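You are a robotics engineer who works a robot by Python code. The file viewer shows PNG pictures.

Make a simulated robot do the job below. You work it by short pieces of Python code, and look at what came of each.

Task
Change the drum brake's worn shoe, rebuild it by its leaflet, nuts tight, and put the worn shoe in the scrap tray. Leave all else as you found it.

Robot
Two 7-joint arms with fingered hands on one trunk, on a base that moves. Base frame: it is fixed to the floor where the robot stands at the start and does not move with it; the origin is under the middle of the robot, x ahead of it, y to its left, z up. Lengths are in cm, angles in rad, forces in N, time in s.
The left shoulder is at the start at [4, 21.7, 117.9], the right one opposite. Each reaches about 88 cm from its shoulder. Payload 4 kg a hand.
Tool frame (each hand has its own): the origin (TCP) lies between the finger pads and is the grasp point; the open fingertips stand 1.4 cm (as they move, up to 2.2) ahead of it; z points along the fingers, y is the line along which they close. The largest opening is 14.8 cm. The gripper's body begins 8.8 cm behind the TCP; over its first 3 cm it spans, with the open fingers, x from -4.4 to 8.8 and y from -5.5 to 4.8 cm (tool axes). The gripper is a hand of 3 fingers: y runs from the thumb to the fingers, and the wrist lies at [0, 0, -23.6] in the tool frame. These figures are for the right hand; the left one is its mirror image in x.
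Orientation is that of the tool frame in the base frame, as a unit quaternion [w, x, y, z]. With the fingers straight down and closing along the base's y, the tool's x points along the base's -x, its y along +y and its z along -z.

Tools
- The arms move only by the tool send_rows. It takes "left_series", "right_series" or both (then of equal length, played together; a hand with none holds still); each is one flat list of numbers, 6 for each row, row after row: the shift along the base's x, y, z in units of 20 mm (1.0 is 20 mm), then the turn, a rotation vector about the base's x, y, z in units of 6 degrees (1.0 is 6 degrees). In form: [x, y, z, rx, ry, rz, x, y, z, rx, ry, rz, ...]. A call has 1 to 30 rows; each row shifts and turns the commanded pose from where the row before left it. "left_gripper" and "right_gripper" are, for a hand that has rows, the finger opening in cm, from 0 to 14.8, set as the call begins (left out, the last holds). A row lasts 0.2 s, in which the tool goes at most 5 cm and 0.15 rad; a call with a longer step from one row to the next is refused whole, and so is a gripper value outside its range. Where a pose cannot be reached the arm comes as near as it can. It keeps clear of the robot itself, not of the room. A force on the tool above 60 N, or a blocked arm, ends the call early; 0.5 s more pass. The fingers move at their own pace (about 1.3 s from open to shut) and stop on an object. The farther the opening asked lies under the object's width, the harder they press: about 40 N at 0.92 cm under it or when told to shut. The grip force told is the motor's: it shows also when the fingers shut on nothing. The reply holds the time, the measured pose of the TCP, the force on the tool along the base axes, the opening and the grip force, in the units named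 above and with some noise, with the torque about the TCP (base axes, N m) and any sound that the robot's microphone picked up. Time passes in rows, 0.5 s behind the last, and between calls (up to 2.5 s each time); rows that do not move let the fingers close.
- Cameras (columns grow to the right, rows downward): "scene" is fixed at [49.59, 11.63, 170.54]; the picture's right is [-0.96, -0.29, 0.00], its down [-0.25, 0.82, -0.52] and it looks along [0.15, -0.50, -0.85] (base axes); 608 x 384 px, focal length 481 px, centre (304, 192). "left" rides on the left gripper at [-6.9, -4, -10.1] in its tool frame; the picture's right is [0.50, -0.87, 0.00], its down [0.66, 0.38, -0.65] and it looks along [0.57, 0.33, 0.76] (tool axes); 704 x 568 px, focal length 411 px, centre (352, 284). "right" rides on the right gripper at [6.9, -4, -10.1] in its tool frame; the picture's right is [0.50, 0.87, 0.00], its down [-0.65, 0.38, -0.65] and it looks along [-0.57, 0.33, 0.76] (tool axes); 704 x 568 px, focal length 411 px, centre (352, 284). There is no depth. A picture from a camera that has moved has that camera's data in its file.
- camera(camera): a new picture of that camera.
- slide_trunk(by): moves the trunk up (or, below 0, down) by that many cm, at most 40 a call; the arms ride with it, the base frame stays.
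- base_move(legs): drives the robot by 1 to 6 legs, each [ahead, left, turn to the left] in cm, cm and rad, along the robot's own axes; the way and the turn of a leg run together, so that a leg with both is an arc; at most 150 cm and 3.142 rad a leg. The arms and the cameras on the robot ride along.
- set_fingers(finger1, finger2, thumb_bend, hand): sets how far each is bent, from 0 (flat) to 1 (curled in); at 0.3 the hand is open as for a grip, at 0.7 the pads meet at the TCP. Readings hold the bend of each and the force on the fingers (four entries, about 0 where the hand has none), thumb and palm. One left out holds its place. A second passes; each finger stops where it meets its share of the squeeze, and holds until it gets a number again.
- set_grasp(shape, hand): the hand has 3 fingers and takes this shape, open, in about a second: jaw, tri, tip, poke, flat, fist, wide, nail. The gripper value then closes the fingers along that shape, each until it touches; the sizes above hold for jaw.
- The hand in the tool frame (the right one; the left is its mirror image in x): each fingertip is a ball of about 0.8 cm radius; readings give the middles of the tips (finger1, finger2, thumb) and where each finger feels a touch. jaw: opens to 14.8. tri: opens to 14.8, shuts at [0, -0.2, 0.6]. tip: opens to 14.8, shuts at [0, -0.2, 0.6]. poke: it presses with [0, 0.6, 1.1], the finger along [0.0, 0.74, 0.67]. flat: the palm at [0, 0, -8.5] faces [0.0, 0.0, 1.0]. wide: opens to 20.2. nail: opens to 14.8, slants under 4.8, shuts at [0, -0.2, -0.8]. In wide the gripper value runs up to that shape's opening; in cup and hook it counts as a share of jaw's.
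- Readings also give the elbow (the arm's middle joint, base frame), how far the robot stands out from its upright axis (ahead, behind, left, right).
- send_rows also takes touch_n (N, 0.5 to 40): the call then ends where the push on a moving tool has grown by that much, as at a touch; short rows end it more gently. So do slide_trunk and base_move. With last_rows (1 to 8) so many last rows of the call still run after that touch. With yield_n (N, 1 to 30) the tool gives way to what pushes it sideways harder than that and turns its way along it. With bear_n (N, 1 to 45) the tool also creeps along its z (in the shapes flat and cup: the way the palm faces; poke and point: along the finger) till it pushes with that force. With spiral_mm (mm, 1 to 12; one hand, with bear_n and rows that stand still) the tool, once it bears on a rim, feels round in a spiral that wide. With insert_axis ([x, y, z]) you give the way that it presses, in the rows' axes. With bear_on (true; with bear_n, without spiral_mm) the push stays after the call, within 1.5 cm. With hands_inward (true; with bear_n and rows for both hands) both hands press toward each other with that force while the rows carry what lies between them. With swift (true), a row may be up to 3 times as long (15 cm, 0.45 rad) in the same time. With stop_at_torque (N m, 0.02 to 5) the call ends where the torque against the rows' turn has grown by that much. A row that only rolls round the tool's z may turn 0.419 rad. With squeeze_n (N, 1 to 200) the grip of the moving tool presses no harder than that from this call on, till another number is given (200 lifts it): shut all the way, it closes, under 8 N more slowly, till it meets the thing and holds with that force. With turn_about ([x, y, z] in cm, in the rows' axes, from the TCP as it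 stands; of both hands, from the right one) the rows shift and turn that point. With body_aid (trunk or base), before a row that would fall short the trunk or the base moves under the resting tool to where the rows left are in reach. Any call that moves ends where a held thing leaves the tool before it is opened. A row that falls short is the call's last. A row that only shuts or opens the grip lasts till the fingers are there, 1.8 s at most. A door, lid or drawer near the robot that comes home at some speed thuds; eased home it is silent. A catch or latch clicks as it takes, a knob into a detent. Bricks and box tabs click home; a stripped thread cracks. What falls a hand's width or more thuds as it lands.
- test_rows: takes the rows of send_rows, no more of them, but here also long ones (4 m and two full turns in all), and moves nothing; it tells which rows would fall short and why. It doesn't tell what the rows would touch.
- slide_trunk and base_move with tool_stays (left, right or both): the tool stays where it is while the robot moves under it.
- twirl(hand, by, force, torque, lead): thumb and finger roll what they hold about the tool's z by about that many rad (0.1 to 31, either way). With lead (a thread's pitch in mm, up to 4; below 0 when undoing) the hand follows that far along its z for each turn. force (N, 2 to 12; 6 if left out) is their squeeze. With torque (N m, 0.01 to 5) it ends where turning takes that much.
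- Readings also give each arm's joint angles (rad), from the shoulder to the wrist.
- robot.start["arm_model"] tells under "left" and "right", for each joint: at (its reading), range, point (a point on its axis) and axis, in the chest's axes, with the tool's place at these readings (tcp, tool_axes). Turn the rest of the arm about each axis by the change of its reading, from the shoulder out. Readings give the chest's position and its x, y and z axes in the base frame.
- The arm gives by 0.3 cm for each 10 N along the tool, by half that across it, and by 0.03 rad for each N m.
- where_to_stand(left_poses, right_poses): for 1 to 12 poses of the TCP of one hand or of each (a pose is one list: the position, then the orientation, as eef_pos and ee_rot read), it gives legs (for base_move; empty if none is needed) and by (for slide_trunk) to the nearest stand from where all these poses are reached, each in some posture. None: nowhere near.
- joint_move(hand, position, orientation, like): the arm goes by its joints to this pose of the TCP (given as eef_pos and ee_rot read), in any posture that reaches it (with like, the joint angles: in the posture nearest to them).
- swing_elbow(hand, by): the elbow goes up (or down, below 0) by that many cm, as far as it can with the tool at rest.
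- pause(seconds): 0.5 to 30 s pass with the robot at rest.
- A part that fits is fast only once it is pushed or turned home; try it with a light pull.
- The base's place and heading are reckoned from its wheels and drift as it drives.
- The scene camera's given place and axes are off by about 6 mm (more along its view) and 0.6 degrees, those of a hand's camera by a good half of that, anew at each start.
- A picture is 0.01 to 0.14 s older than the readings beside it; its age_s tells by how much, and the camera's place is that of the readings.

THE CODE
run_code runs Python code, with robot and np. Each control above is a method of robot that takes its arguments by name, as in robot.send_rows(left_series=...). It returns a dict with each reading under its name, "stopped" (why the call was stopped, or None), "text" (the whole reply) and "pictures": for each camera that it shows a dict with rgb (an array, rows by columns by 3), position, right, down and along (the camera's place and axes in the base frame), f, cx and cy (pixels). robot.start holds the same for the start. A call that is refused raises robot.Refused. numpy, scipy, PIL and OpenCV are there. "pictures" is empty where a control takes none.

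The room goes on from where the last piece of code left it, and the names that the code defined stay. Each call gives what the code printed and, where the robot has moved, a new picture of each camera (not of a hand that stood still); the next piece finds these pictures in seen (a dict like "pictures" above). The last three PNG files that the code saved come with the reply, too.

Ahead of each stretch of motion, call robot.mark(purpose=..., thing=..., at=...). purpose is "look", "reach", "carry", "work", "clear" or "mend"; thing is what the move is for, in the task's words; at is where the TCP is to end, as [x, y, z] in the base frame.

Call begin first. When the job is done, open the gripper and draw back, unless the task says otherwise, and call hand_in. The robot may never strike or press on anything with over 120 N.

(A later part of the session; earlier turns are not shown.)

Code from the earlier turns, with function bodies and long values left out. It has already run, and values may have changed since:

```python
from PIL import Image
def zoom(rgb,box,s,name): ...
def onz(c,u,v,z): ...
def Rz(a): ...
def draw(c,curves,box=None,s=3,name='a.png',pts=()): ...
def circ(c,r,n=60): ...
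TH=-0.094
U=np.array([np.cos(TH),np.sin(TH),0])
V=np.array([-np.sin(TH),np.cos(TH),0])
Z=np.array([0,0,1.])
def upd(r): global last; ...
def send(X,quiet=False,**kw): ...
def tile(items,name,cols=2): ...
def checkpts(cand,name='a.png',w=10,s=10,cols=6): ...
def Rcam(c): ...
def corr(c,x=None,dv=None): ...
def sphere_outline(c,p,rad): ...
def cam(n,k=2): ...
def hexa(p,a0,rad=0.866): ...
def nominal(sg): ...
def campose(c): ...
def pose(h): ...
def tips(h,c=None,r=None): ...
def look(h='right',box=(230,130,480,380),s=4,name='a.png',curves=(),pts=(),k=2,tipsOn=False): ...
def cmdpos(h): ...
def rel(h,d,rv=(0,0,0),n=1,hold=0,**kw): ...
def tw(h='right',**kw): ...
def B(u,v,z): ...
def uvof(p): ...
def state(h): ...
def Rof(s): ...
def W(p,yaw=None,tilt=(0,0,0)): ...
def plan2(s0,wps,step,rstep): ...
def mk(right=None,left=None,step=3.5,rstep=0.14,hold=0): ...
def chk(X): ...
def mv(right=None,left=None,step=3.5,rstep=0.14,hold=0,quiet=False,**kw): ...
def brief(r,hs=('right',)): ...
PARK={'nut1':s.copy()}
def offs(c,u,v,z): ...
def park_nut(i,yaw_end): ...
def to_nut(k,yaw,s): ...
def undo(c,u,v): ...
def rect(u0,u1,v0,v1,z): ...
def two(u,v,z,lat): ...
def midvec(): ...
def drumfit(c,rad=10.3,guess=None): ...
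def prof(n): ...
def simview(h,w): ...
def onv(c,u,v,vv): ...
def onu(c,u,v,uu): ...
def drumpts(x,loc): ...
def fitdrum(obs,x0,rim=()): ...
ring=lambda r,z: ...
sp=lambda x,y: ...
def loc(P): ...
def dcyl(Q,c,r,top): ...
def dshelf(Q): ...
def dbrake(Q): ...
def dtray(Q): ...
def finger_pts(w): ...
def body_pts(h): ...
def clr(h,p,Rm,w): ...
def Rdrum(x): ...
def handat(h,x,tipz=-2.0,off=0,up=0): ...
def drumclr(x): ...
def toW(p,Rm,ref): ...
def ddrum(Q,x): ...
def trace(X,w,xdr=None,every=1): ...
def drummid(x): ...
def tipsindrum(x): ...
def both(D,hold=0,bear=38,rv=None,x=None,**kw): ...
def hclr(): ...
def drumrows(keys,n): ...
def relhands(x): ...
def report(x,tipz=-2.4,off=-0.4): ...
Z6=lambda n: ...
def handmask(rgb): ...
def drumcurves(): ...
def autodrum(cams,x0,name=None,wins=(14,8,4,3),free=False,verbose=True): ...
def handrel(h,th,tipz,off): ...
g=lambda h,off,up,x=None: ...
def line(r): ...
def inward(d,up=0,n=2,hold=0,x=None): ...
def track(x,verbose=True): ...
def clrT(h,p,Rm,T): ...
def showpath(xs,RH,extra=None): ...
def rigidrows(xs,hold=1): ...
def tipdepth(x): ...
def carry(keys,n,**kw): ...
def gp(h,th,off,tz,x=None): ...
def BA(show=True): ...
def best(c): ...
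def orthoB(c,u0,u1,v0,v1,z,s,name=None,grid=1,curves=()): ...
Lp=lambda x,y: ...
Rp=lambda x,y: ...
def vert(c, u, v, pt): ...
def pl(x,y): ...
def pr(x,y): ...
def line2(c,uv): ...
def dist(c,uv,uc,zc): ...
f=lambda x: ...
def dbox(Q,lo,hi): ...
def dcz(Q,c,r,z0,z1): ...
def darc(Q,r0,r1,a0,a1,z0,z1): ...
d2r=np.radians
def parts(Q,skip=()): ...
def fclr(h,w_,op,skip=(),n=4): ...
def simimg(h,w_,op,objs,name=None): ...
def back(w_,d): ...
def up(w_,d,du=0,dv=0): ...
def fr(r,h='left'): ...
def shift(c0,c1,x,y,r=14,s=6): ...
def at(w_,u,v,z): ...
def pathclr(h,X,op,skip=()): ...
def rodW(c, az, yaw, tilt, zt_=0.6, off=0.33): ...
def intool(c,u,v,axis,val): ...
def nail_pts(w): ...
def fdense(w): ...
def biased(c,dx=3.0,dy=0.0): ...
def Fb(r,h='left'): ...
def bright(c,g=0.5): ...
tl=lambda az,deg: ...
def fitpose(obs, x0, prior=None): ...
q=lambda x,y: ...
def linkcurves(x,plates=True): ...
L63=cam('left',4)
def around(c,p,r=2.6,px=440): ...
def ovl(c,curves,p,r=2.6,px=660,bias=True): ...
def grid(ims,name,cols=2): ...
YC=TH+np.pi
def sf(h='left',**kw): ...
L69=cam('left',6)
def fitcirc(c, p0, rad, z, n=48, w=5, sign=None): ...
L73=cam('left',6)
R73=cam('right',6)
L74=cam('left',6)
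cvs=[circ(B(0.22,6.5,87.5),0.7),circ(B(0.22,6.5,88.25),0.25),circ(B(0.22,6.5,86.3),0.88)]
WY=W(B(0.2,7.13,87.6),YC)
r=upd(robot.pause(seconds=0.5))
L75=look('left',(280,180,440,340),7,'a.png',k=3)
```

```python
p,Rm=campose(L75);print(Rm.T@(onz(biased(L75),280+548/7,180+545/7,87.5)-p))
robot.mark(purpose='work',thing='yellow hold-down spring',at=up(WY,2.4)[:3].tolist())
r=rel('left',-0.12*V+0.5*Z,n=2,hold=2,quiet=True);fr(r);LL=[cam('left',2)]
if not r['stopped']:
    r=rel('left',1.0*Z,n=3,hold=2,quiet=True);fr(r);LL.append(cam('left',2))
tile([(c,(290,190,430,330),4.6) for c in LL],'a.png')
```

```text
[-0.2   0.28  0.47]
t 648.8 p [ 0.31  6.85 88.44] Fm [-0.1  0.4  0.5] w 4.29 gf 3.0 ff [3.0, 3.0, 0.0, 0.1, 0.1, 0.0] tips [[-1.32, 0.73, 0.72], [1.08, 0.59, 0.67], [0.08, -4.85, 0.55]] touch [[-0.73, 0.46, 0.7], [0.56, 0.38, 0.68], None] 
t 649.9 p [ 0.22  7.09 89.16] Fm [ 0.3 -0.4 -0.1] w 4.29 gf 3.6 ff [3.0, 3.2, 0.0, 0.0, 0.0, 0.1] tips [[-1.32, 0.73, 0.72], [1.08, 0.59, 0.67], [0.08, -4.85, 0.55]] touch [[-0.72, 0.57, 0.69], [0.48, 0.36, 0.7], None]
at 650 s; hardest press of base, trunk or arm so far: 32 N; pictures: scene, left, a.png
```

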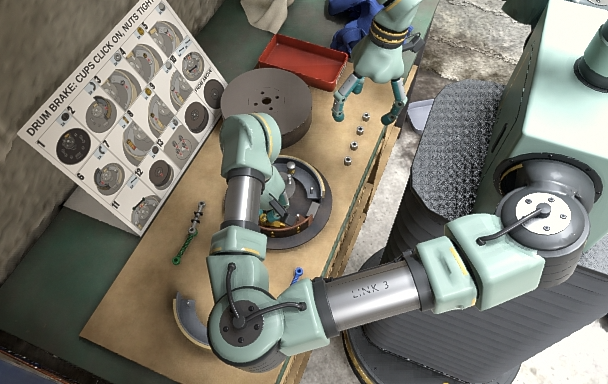

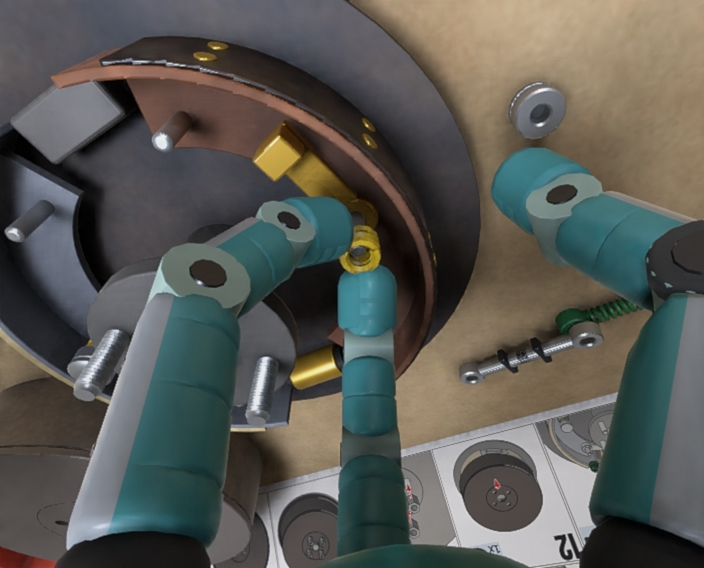

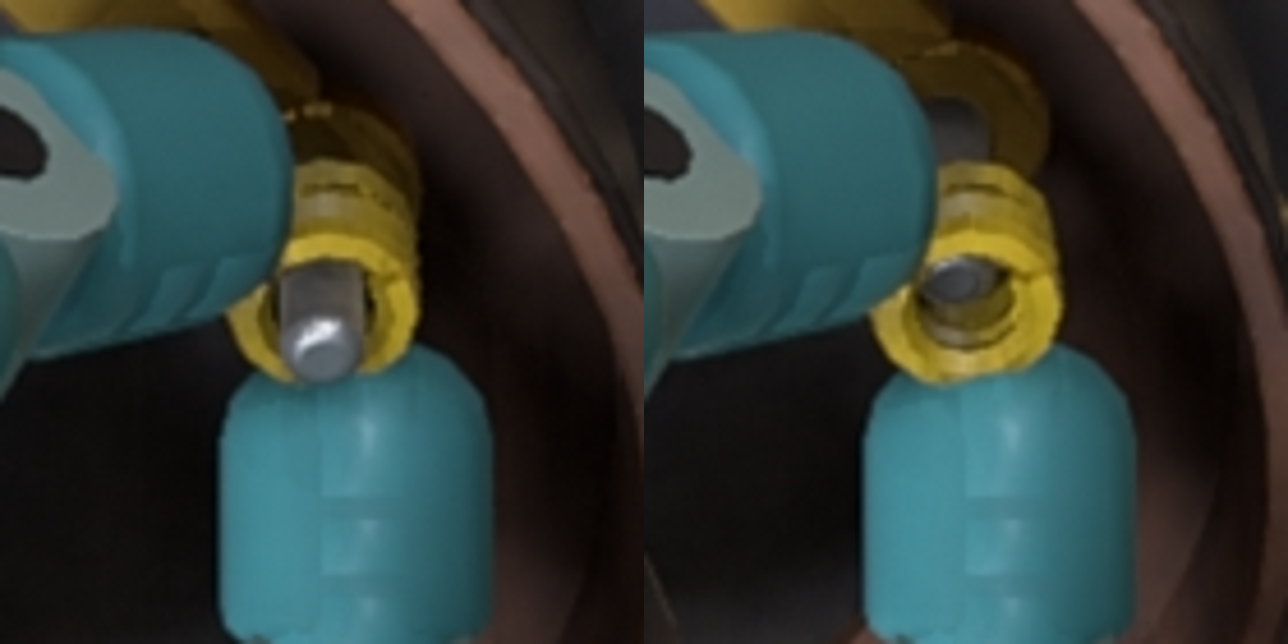

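```python
s0=state('left')
WYp=W(B(5.5,18.6,84.93),YC)
robot.mark(purpose='carry',thing='yellow hold-down spring',at=WYp[:3].tolist())
wp=[up(s0,0.7),up(s0,1.4,0.1,0.5),at(WYp,2.5,12,90.5),at(WYp,5.0,17.6,88.0),up(WYp,0.8)]
X=mk(left=wp,step=1.5);pathclr('left',X,1.5,skip=('cupL',));print(chk(X)[:22])
r=send(X,True);fr(r);LL=[cam('left',2)]
if not r['stopped']:
    r=rel('left',[0,0,-1.1],n=6,touch_n=1.5,quiet=True);fr(r);LL.append(cam('left',2))
tile([(c,(290,190,430,330),4.6) for c in LL],'a.png')
```

```text
15 rows [('rimL', (-0.27, 0)), ('knob', (1.07, 0)), ('flange', (1.42, 0)), ('webL', (1.78, 0))]
every row is in reach

t 653.4 p [ 5.5  18.53 85.86] Fm [-0.2  0.3  0.8] w 4.29 gf 2.8 ff [3.0, 2.8, 0.0, 0.0, 0.0, 0.1] tips [[-1.32, 0.73, 0.72], [1.08, 0.59, 0.67], [0.08, -4.85, 0.55]] touch [[-0.7, 0.55, 0.72], [0.41, 0.4, 0.71], None] 
t 655.4 p [ 5.46 18.48 84.84] Fm [1.3 0.4 0. ] w 3.99 gf 0.0 ff [0.0, 0.0, 0.0, 0.0, 0.0, 0.0] tips [[-0.83, 0.48, 0.42], [1.07, 0.6, 0.6], [0.08, -4.85, 0.55]] touch None stopped in row 6 (left hand): the force on the tool changed by as much as was asked; the commanded pose now lies on the row's line, as far along as the tool got
at 656 s; hardest press of base, trunk or arm so far: 32 N; pictures: scene, left, a.png
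```

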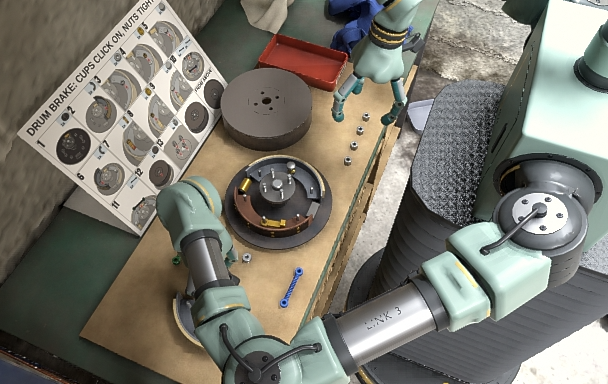

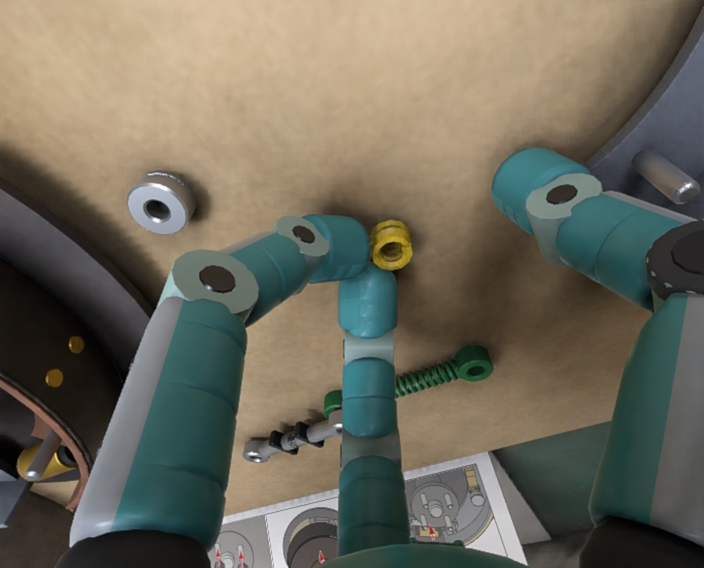

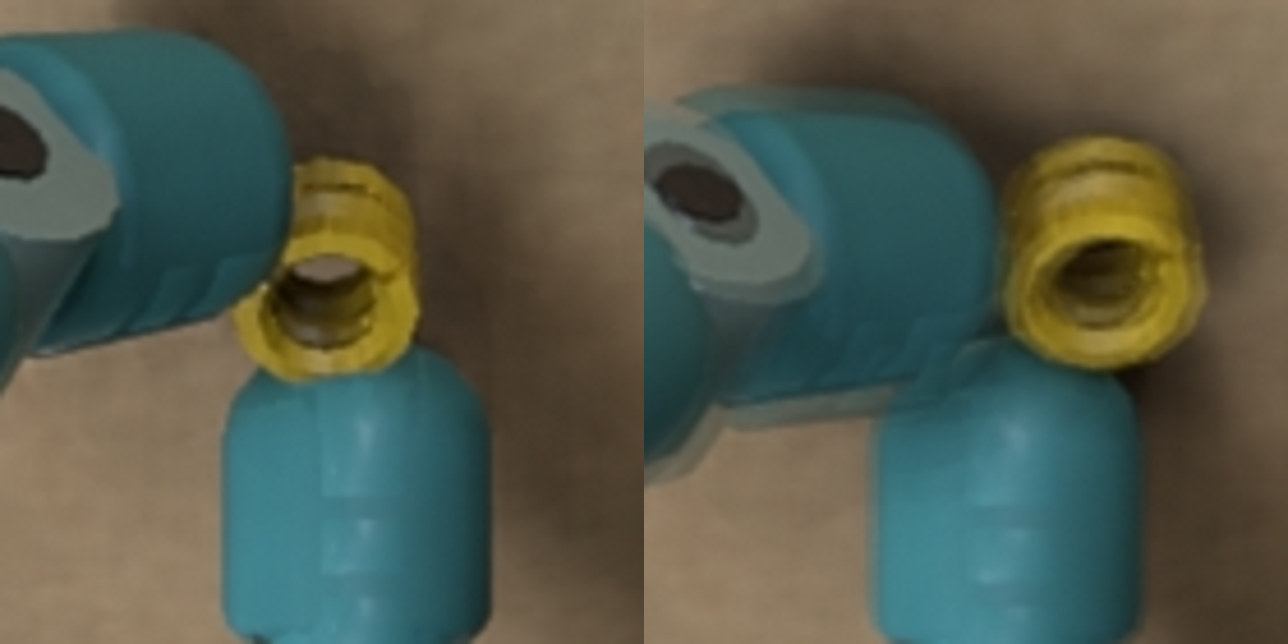

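```python
L76=cam('left',4)
YS=onz(biased(L76),392,251,84.45);print(uvof(YS));CUP=onz(biased(L76),157,208,84.2);print(uvof(CUP))
a=orthoB(biased(bright(L69,0.7)),-6,2,3,9.5,87.4,100);b=orthoB(biased(bright(L69,0.7)),-6,2,3,9.5,86.3,100)
Image.fromarray(np.hstack([a,b])).save('a.png')
a=orthoB(biased(bright(L74,0.7)),-6,2,3,9.5,87.4,100);b=orthoB(biased(bright(L63,0.7)),-6,2,3,9.5,87.4,100)
Image.fromarray(np.hstack([a,b])).save('b.png')
zoom(L76['rgb'],(340,200,440,300),6,'c.png')
```

```text
[ 5.52 19.49 84.45]
[ 0.79 14.03 84.2 ]
at 656 s; hardest press of base, trunk or arm so far: 32 N; pictures: a.png, b.png, c.png
```

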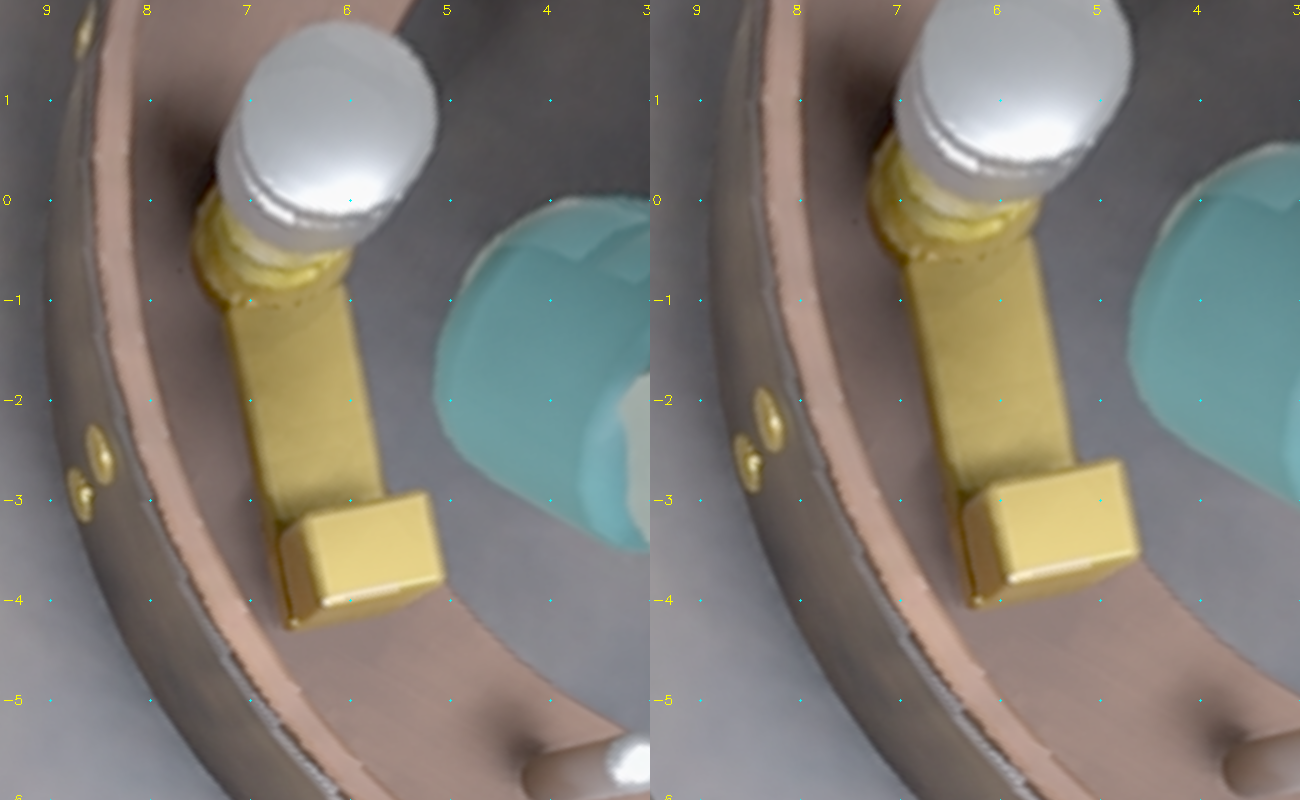

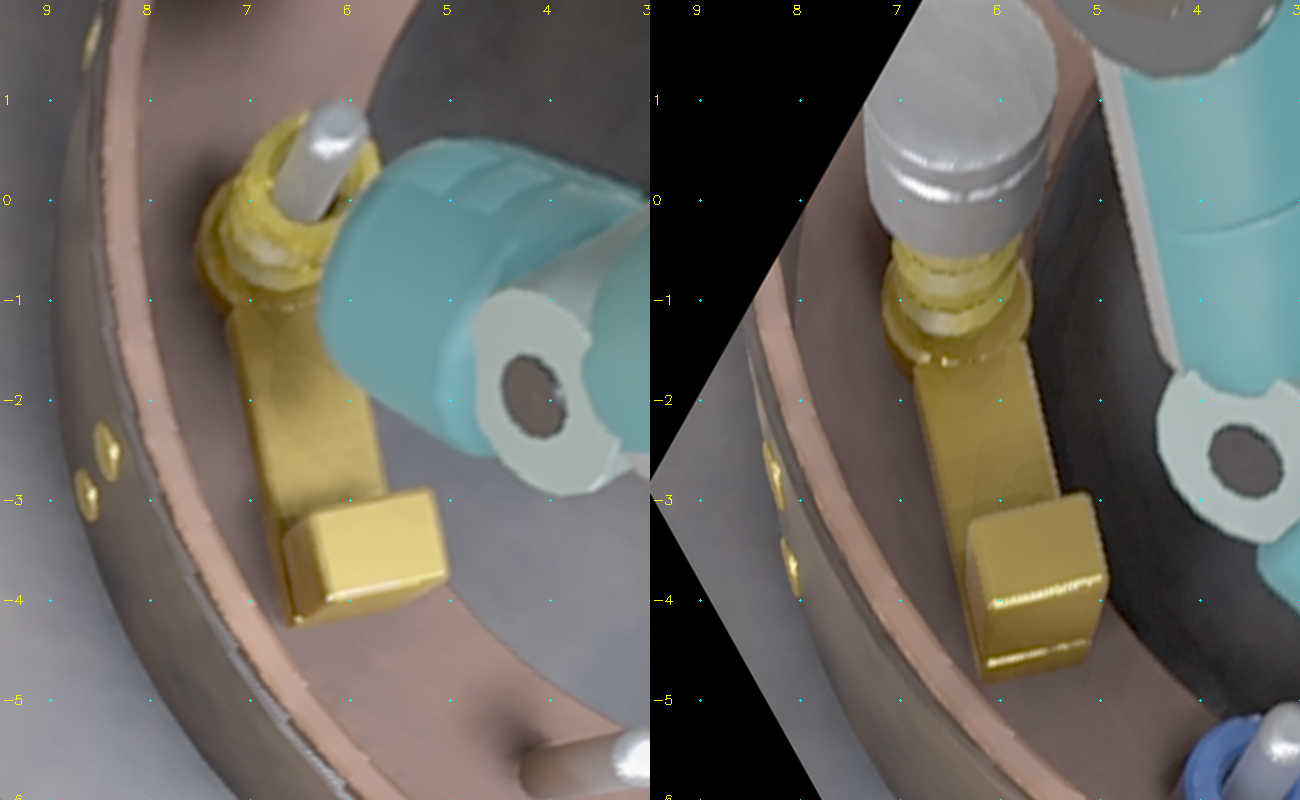

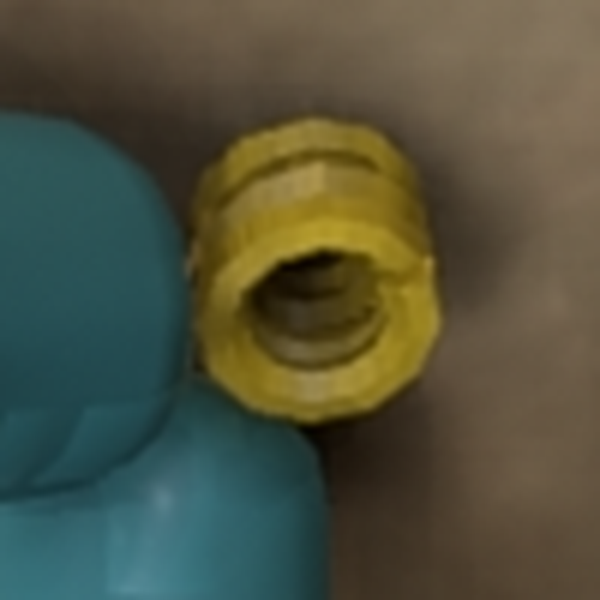

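```python
s0=state('left');aL=d2r(10.5);eL=np.cos(aL)*U+np.sin(aL)*V;nL=-np.sin(aL)*U+np.cos(aL)*V
KN=B(-3.47,5.70,87.4)
WK=W(KN+nL*0.32+Z*0.4,YC+aL)
robot.mark(purpose='reach',thing='brass lever',at=WK[:3].tolist())
wp=[up(s0,1.8,0,-0.3),W(B(2,14,90),YC+0.08),up(WK,2.8,0.3,0.8),up(WK,2.0)]
X=mk(left=wp,step=2.4);pathclr('left',X,1.0,skip=('cupL',));print(chk(X)[:22])
r=send(X,True);fr(r)
r=sf(finger1=0.654,finger2=0.654,thumb_bend=0.53)
L77=cam('left',6)
orthoB(biased(bright(L77,0.7)),-7,2,2,10,87.4,110,'a.png',curves=[circ(t,0.7) for t in tips('left',L77)]);print(uvof(campose(L77)[0]),uvof(state('left')[:3]))
```

```text
12 rows [('rimL', (0.25, 11)), ('flange', (0.95, 11)), ('knob', (0.99, 11)), ('pins', (1.26, 11))]
every row is in reach

t 658.5 p [-3.67  6.11 89.91] Fm [0.8 0.7 0.7] w 4.08 gf 0.1 ff [0.0, 0.0, 0.0, 0.1, 0.1, 0.0] tips [[-0.96, 0.59, 0.59], [0.92, 0.62, 0.56], [0.08, -4.85, 0.55]] touch None 
t 659.3 p [-3.66  6.11 89.87] Fm [0.3 0.2 0.1] w 3.56 gf 0.1 ff [0.0, 0.0, 0.0, 0.1, 0.0, 0.0] tips [[-1.5, 0.95, 0.47], [1.49, 0.77, 0.5], [-0.03, -4.0, 0.61]] touch None 
  bend [0.65, 0.66, 0.53] fingers
[-3.77  6.04 89.84] [-3.58  6.06 89.79]
at 659 s; hardest press of base, trunk or arm so far: 32 N; pictures: scene, left, a.png
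```

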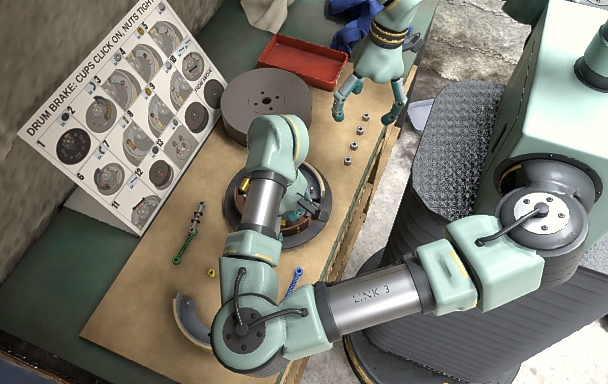

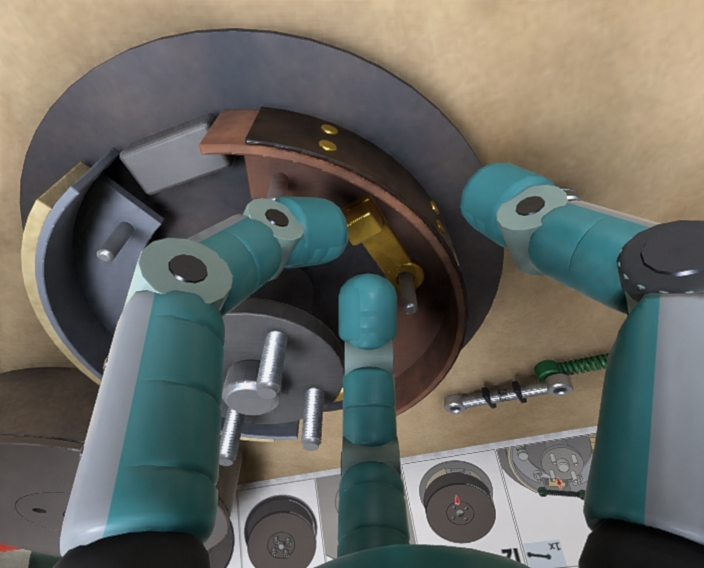

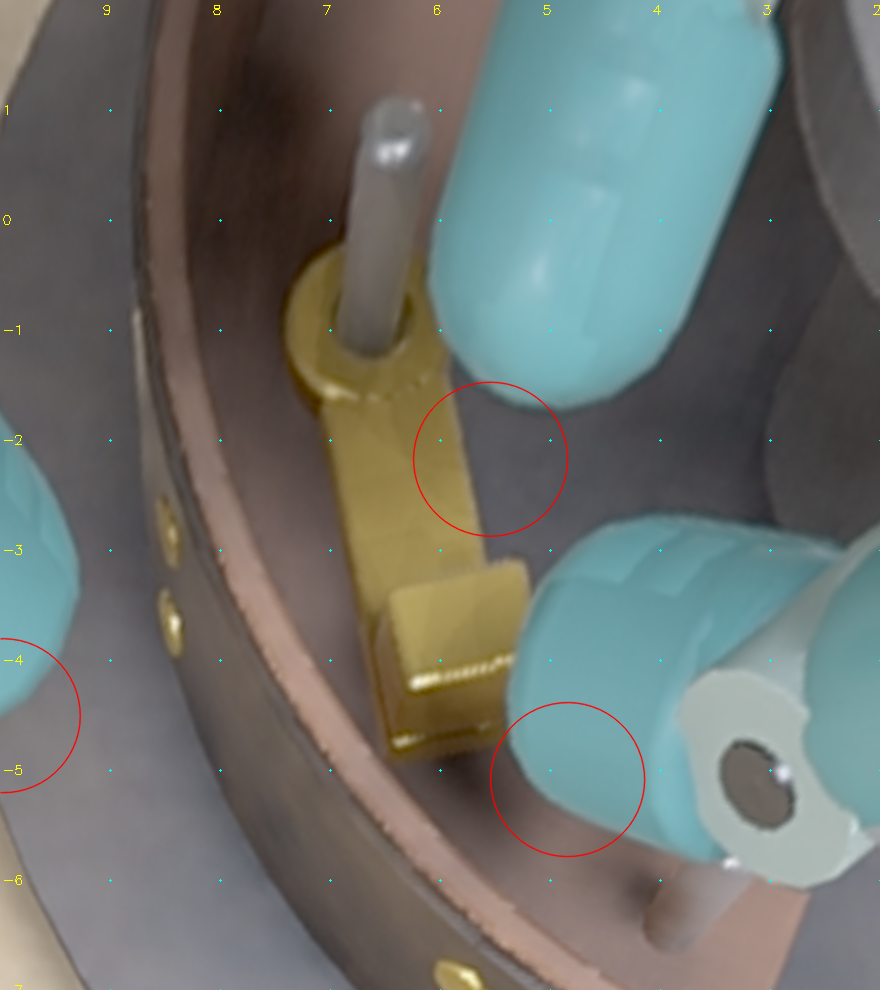

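```python
s0=state('left');WK=s0.copy();WK[:3]+=0.09*eL+0.05*nL;WK[2]=87.55
r=mv(left=[up(WK,0.8),WK],step=0.6,hold=1,touch_n=2.5,quiet=True);fr(r);print(uvof(state('left')[:3]))
r=sf(finger1=0.708,finger2=0.708)
r=upd(robot.pause(seconds=0.5));fr(r)
L78=look('left',(270,170,470,370),5,'a.png',k=3)
```

```text
t 661.5 p [-3.33  6.22 87.77] Fm [-0.3  2.   3.3] w 3.56 gf 2.2 ff [1.2, 3.0, 0.0, 0.0, 0.1, 0.1] tips [[-1.52, 0.92, 0.63], [1.48, 0.8, 0.62], [0.04, -3.92, 0.62]] touch [[-2.66, 2.05, 0.11], [1.35, 0.53, 1.51], None] stopped in row 6 (left hand): the force on the tool changed by as much as was asked; the commanded pose now lies on the row's line, as far along as the tool got
[-3.44  6.13 87.62]
t 662.5 p [-3.34  6.13 87.76] Fm [-0.2  0.1  3.5] w 3.39 gf 2.7 ff [1.0, 4.1, 0.1, 0.0, 0.0, 0.1] tips [[-1.33, 0.83, 0.67], [1.16, 0.58, 0.6], [0.04, -3.92, 0.62]] touch [[-0.57, 0.86, 0.73], [1.07, 0.46, 1.49], None] 
  bend [0.66, 0.67, 0.53] fingers
t 663.1 p [-3.34  6.12 87.77] Fm [-0.8 -0.   4.9] w 3.36 gf 2.3 ff [1.0, 4.4, 0.0, 0.1, 0.0, 0.0] tips [[-1.14, 0.77, 0.69], [1.24, 0.61, 0.7], [0.04, -3.92, 0.62]] touch [[-0.66, 0.68, 0.66], [1.05, 0.66, 1.49], None] 
settled left [ 65.75 -30.09  87.77] -3.06 [0.004, -0.0, -1.0]
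at 663 s; hardest press of base, trunk or arm so far: 32 N; pictures: scene, left, a.png
```

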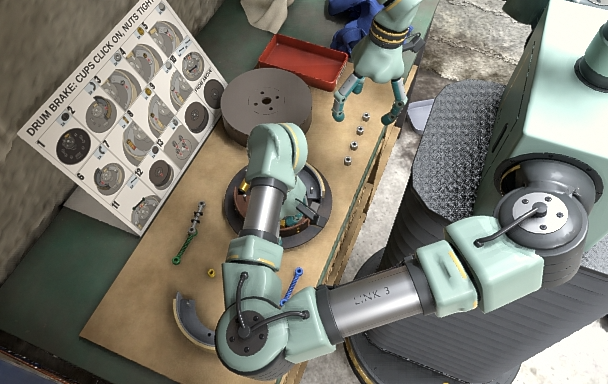

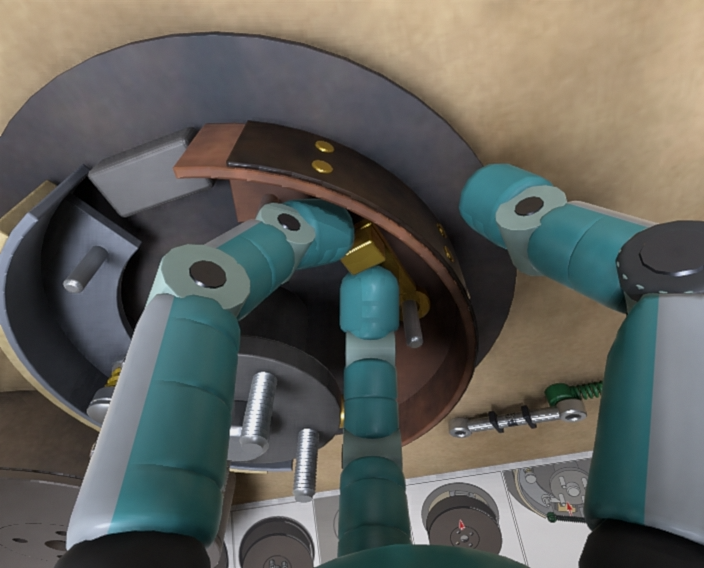

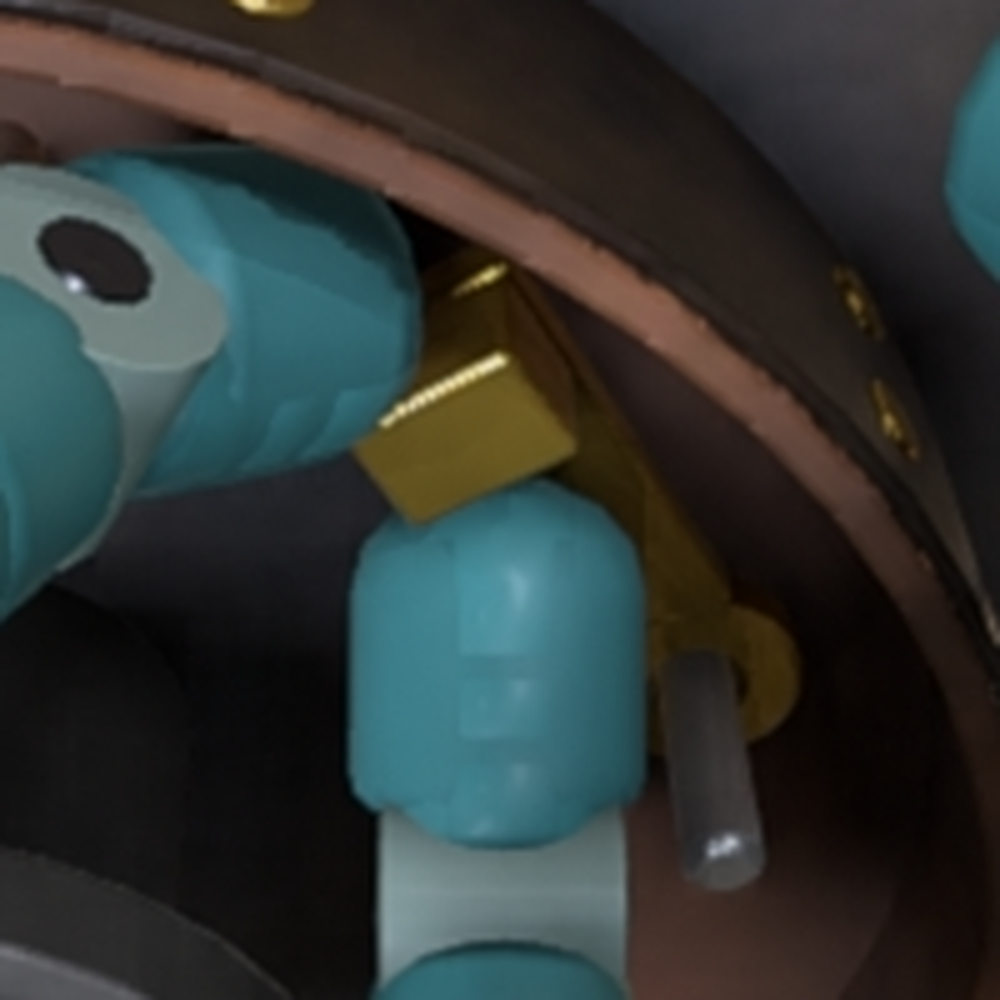

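```python
r=rel('left',0.25*Z,hold=2,quiet=True);fr(r)
r=sf(finger1=0.71,finger2=0.71)
r=upd(robot.pause(seconds=0.5));fr(r)
L79=look('left',(270,170,470,370),5,'a.png',k=3)
```

```text
t 664.1 p [-3.31  6.1  88.01] Fm [-0.7 -0.4  1.1] w 3.27 gf 2.1 ff [1.5, 1.9, 0.0, 0.1, 0.1, 0.1] tips [[-1.2, 0.68, 0.78], [1.11, 0.63, 0.83], [0.04, -3.92, 0.62]] touch [[-0.53, 0.72, 0.83], [0.98, 0.79, 1.37], None] 
t 665.0 p [-3.32  6.12 87.96] Fm [-0.2 -0.2  0.2] w 3.07 gf 3.2 ff [3.7, 3.5, 0.1, 0.0, 0.0, 0.0] tips [[-1.13, 0.5, 0.81], [1.07, 0.44, 0.72], [0.04, -3.92, 0.62]] touch [[-0.46, 0.53, 0.83], [0.42, 0.37, 0.7], None] 
  bend [0.67, 0.68, 0.53] fingers
t 665.5 p [-3.31  6.12 87.96] Fm [-0.2 -0.1 -0.3] w 3.07 gf 4.1 ff [3.7, 3.4, 0.0, 0.0, 0.1, 0.0] tips [[-1.13, 0.5, 0.81], [1.07, 0.44, 0.72], [0.04, -3.92, 0.62]] touch [[-0.44, 0.55, 0.78], [0.47, 0.44, 0.69], None] 
settled left [ 65.84 -30.03  87.86] -3.06 [0.001, 0.0, -1.0]
at 666 s; hardest press of base, trunk or arm so far: 32 N; pictures: scene, left, a.png
```

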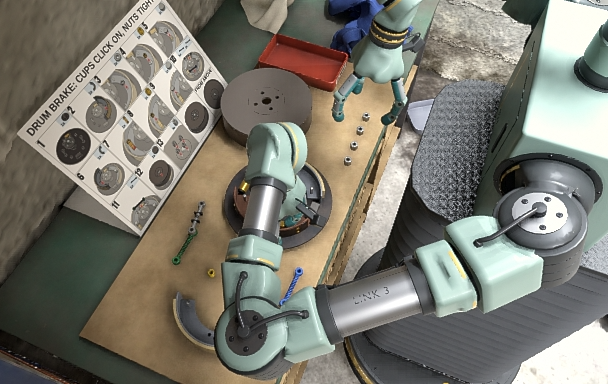

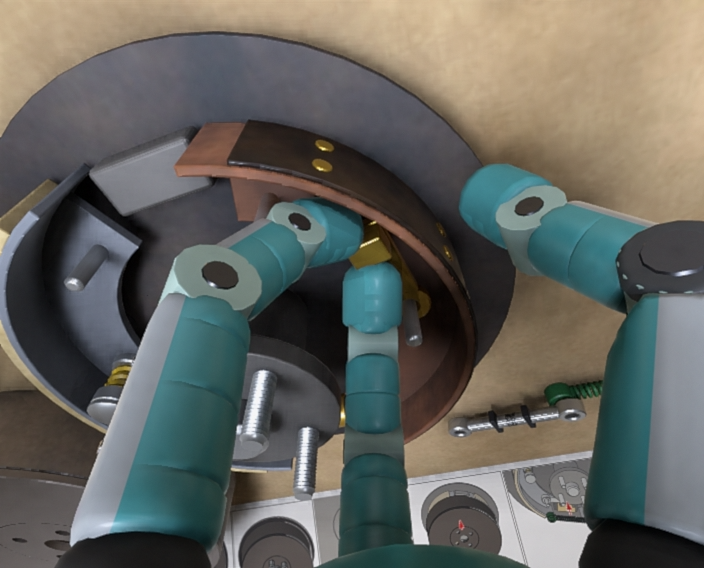

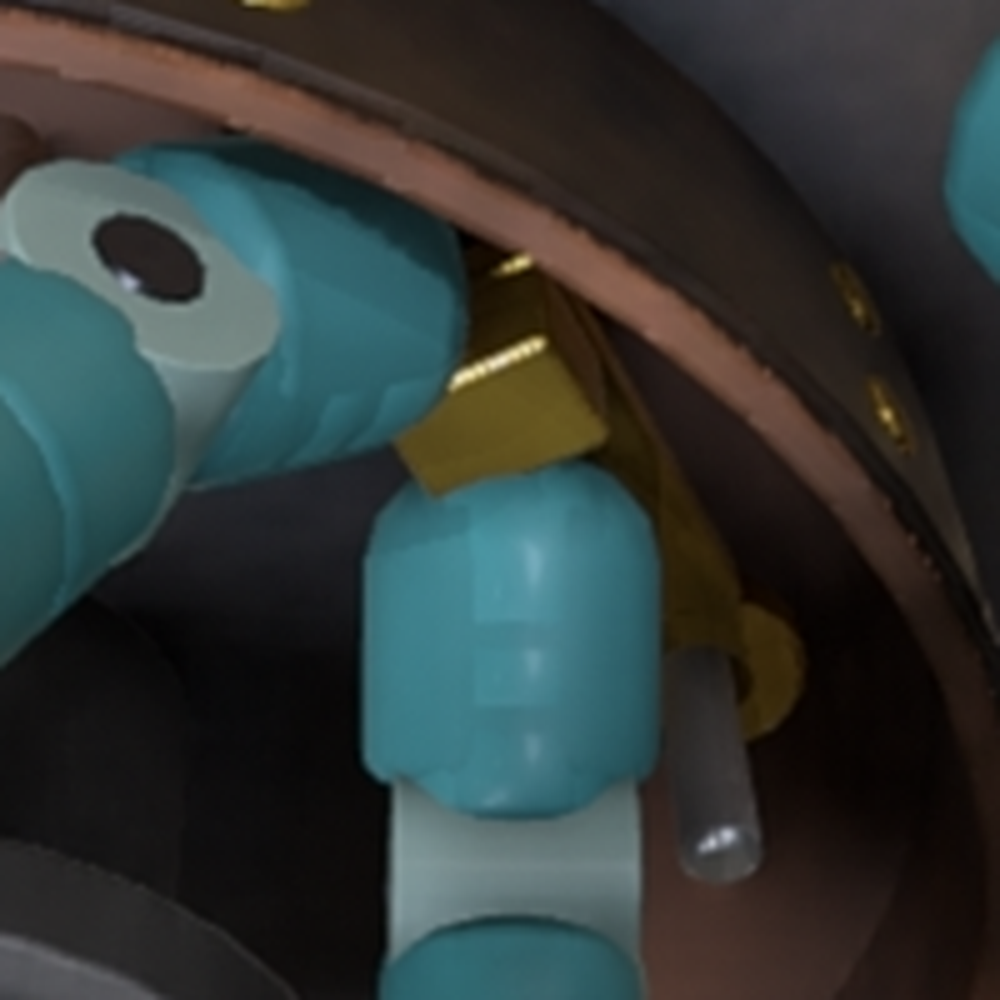

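```python
robot.mark(purpose='work',thing='brass lever',at=up(state('left'),2.7)[:3].tolist())
r=rel('left',0.7*Z,n=3,hold=2,quiet=True);fr(r);LL=[cam('left',2)]
if not r['stopped'] and Fb(r)[2]>-1.2:
    r=rel('left',0.9*Z,n=3,hold=2,quiet=True);fr(r);LL.append(cam('left',2))
tile([(bright(c,0.7),(310,190,460,360),4.3) for c in LL],'a.png')
```

```text
t 666.7 p [-3.26  6.09 88.5 ] Fm [ 0.1 -0.  -0.3] w 3.08 gf 3.8 ff [3.5, 3.3, 0.1, 0.0, 0.0, 0.1] tips [[-1.13, 0.5, 0.81], [1.07, 0.44, 0.72], [0.04, -3.92, 0.62]] touch [[-0.46, 0.51, 0.82], [0.47, 0.34, 0.76], None] 
t 667.9 p [-3.28  6.18 89.56] Fm [-0.6 -0.  -0.3] w 3.08 gf 3.4 ff [3.6, 3.5, 0.1, 0.0, 0.0, 0.0] tips [[-1.13, 0.5, 0.81], [1.02, 0.46, 0.63], [0.04, -3.92, 0.62]] touch [[-0.48, 0.58, 0.79], [0.56, 0.41, 0.69], None]
at 668 s; hardest press of base, trunk or arm so far: 32 N; pictures: scene, left, a.png
```

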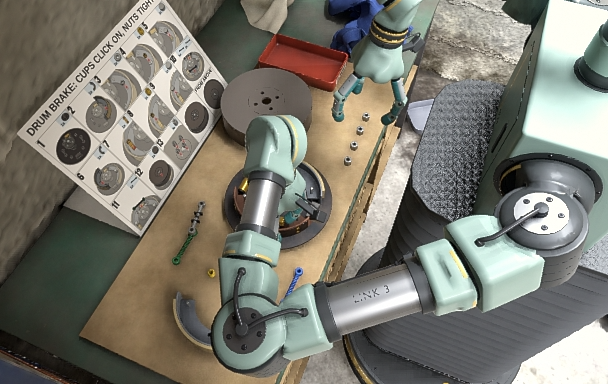

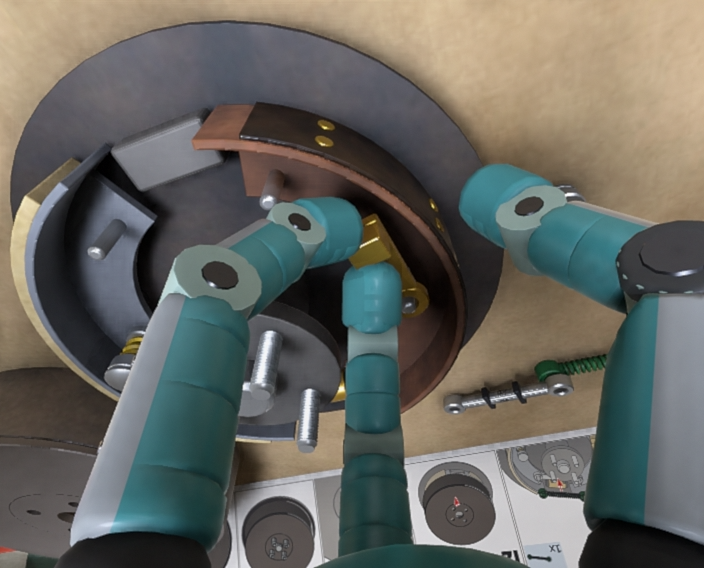

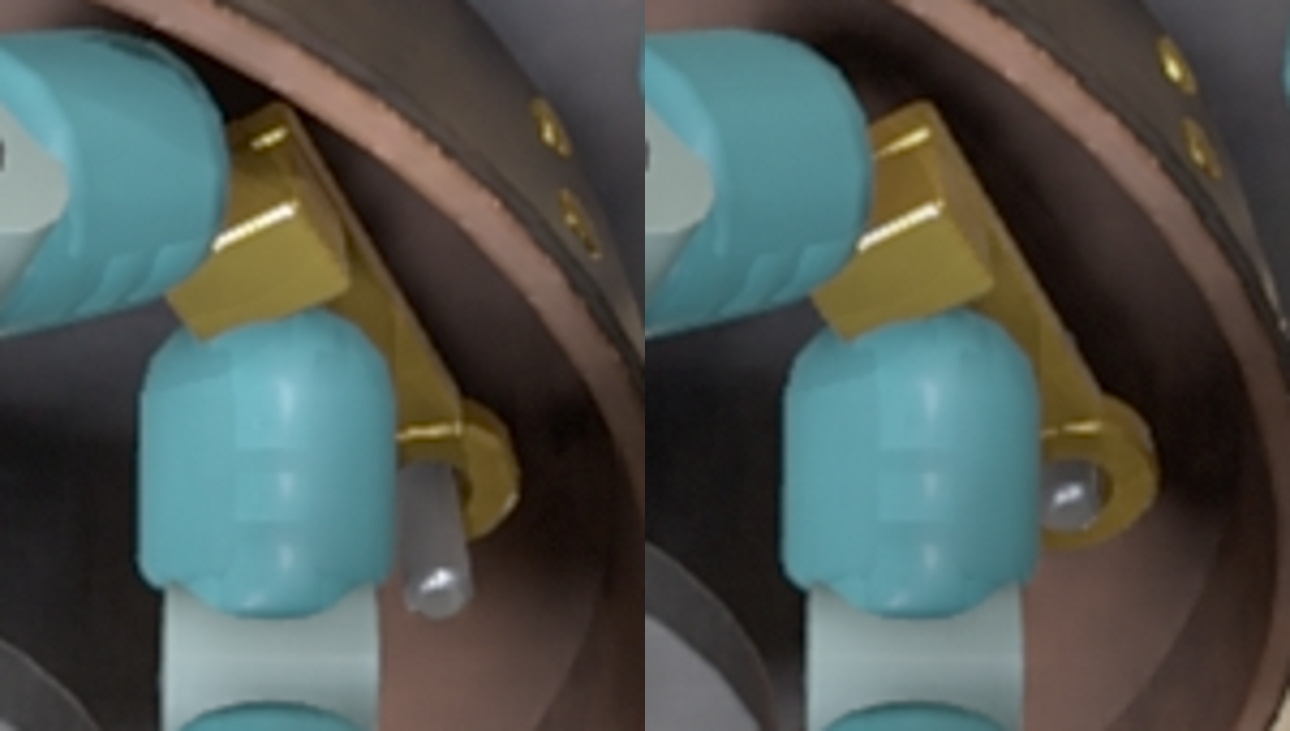

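```python
s0=state('left')
WKp=W(B(-2.2,18.9,85.2),s0[3])
robot.mark(purpose='carry',thing='brass lever',at=WKp[:3].tolist())
wp=[up(s0,0.8),up(s0,1.5,0,0.5),at(WKp,-2.8,12,90.8),at(WKp,-2.3,18,88.0),up(WKp,0.7)]
X=mk(left=wp,step=1.6);print(chk(X)[:22])
r=send(X,True);fr(r);LL=[cam('left',2)]
if not r['stopped']:
    r=rel('left',[0,0,-0.72],n=4,hold=1,touch_n=1.5,quiet=True);fr(r);LL.append(cam('left',2))
tile([(bright(c,0.7),(310,190,460,360),4.3) for c in LL],'a.png')
```

```text
every row is in reach

t 671.3 p [-2.22 18.85 85.94] Fm [-0.3  0.2 -0.8] w 3.08 gf 3.6 ff [3.5, 3.6, 0.0, 0.0, 0.0, 0.0] tips [[-1.13, 0.5, 0.81], [1.02, 0.46, 0.63], [0.04, -3.92, 0.62]] touch [[-0.58, 0.51, 0.83], [0.49, 0.43, 0.77], None] 
t 673.0 p [-2.18 19.06 85.3 ] Fm [-0.2  0.6  0.1] w 3.08 gf 3.9 ff [3.7, 3.7, 0.0, 0.0, 0.0, 0.1] tips [[-1.13, 0.5, 0.81], [1.02, 0.46, 0.63], [0.04, -3.92, 0.62]] touch [[-0.48, 0.48, 0.72], [0.55, 0.37, 0.74], None] stopped in row 5 (left hand): the force on the tool changed by as much as was asked; the commanded pose now lies on the row's line, as far along as the tool got
at 673 s; hardest press of base, trunk or arm so far: 32 N; pictures: scene, left, a.png
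```

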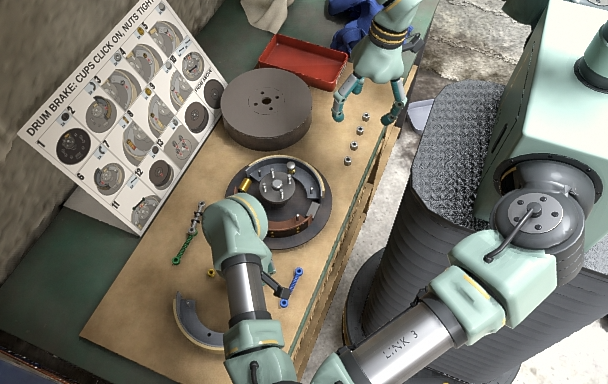

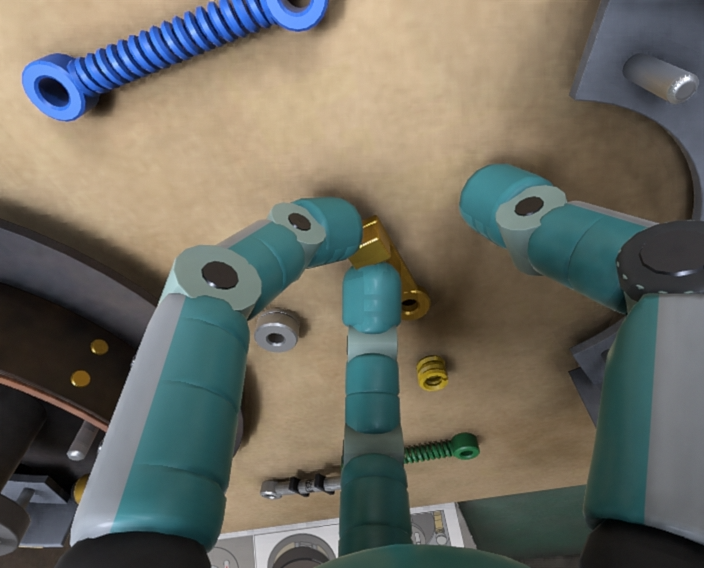

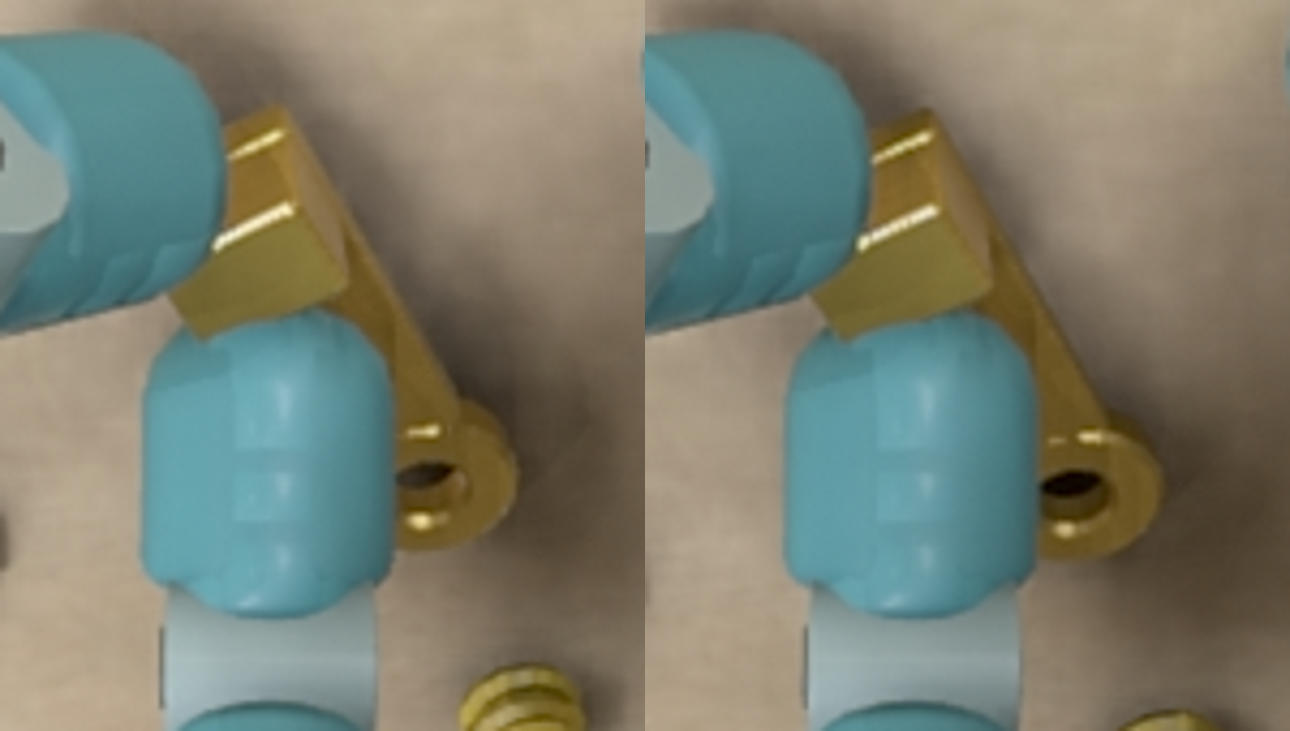

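```python
PARK['lever']=state('left')
robot.mark(purpose='clear',thing='brass lever',at=up(state('left'),2)[:3].tolist())
r=sf(finger1=0.655,finger2=0.655)
L80=cam('left',3);PARK['lever_img']=L80
s0=state('left')
WN=W(B(0.8,31.0,93.5),YC)
WW=W(B(0.35,8.05,87.75),YC,tl(TH+np.pi,8))
robot.mark(purpose='reach',thing='worn shoe',at=WW[:3].tolist())
wl=[up(s0,2.5),W(B(-1,24,91.5),YC+0.1),WN]
wr=[W(B(-6,-2,100),1.8,tl(TH+np.pi,10)),W(B(-0.5,7,94.5),2.9,tl(TH+np.pi,8)),up(WW,3.0)]
X=mk(right=wr,left=wl,step=2.5,hold=1);pathclr('right',X,3.0,skip=('cupL','knob'));print(chk(X)[:300])
```

```text
t 673.9 p [-2.34 18.91 85.2 ] Fm [-0.2 -0.2 -0.1] w 3.48 gf 0.2 ff [0.0, 0.1, 0.0, 0.0, 0.0, 0.0] tips [[-1.51, 0.76, 0.57], [1.53, 0.82, 0.57], [0.04, -3.92, 0.62]] touch None 
  bend [0.65, 0.65, 0.53] fingers
23 rows [('rimL', (1.33, 21)), ('flange', (2.45, 21)), ('studs', (2.77, 19)), ('webL', (2.96, 21))]
every row is in reach
left fingertips at the last pose, as now bent (base frame): [[70.8, -6.2, 92.9], [73.8, -6.5, 92.9], [72.7, -1.7, 92.9]]
right fingertips at the last pose, as now bent (base frame): [[73.8, -31.4, 90.8], [65.3, -30.6, 89.6], [70.3, -23.5, 90.2]]
at 674 s; hardest press of base, trunk or arm so far: 32 N; pictures: scene, left
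```

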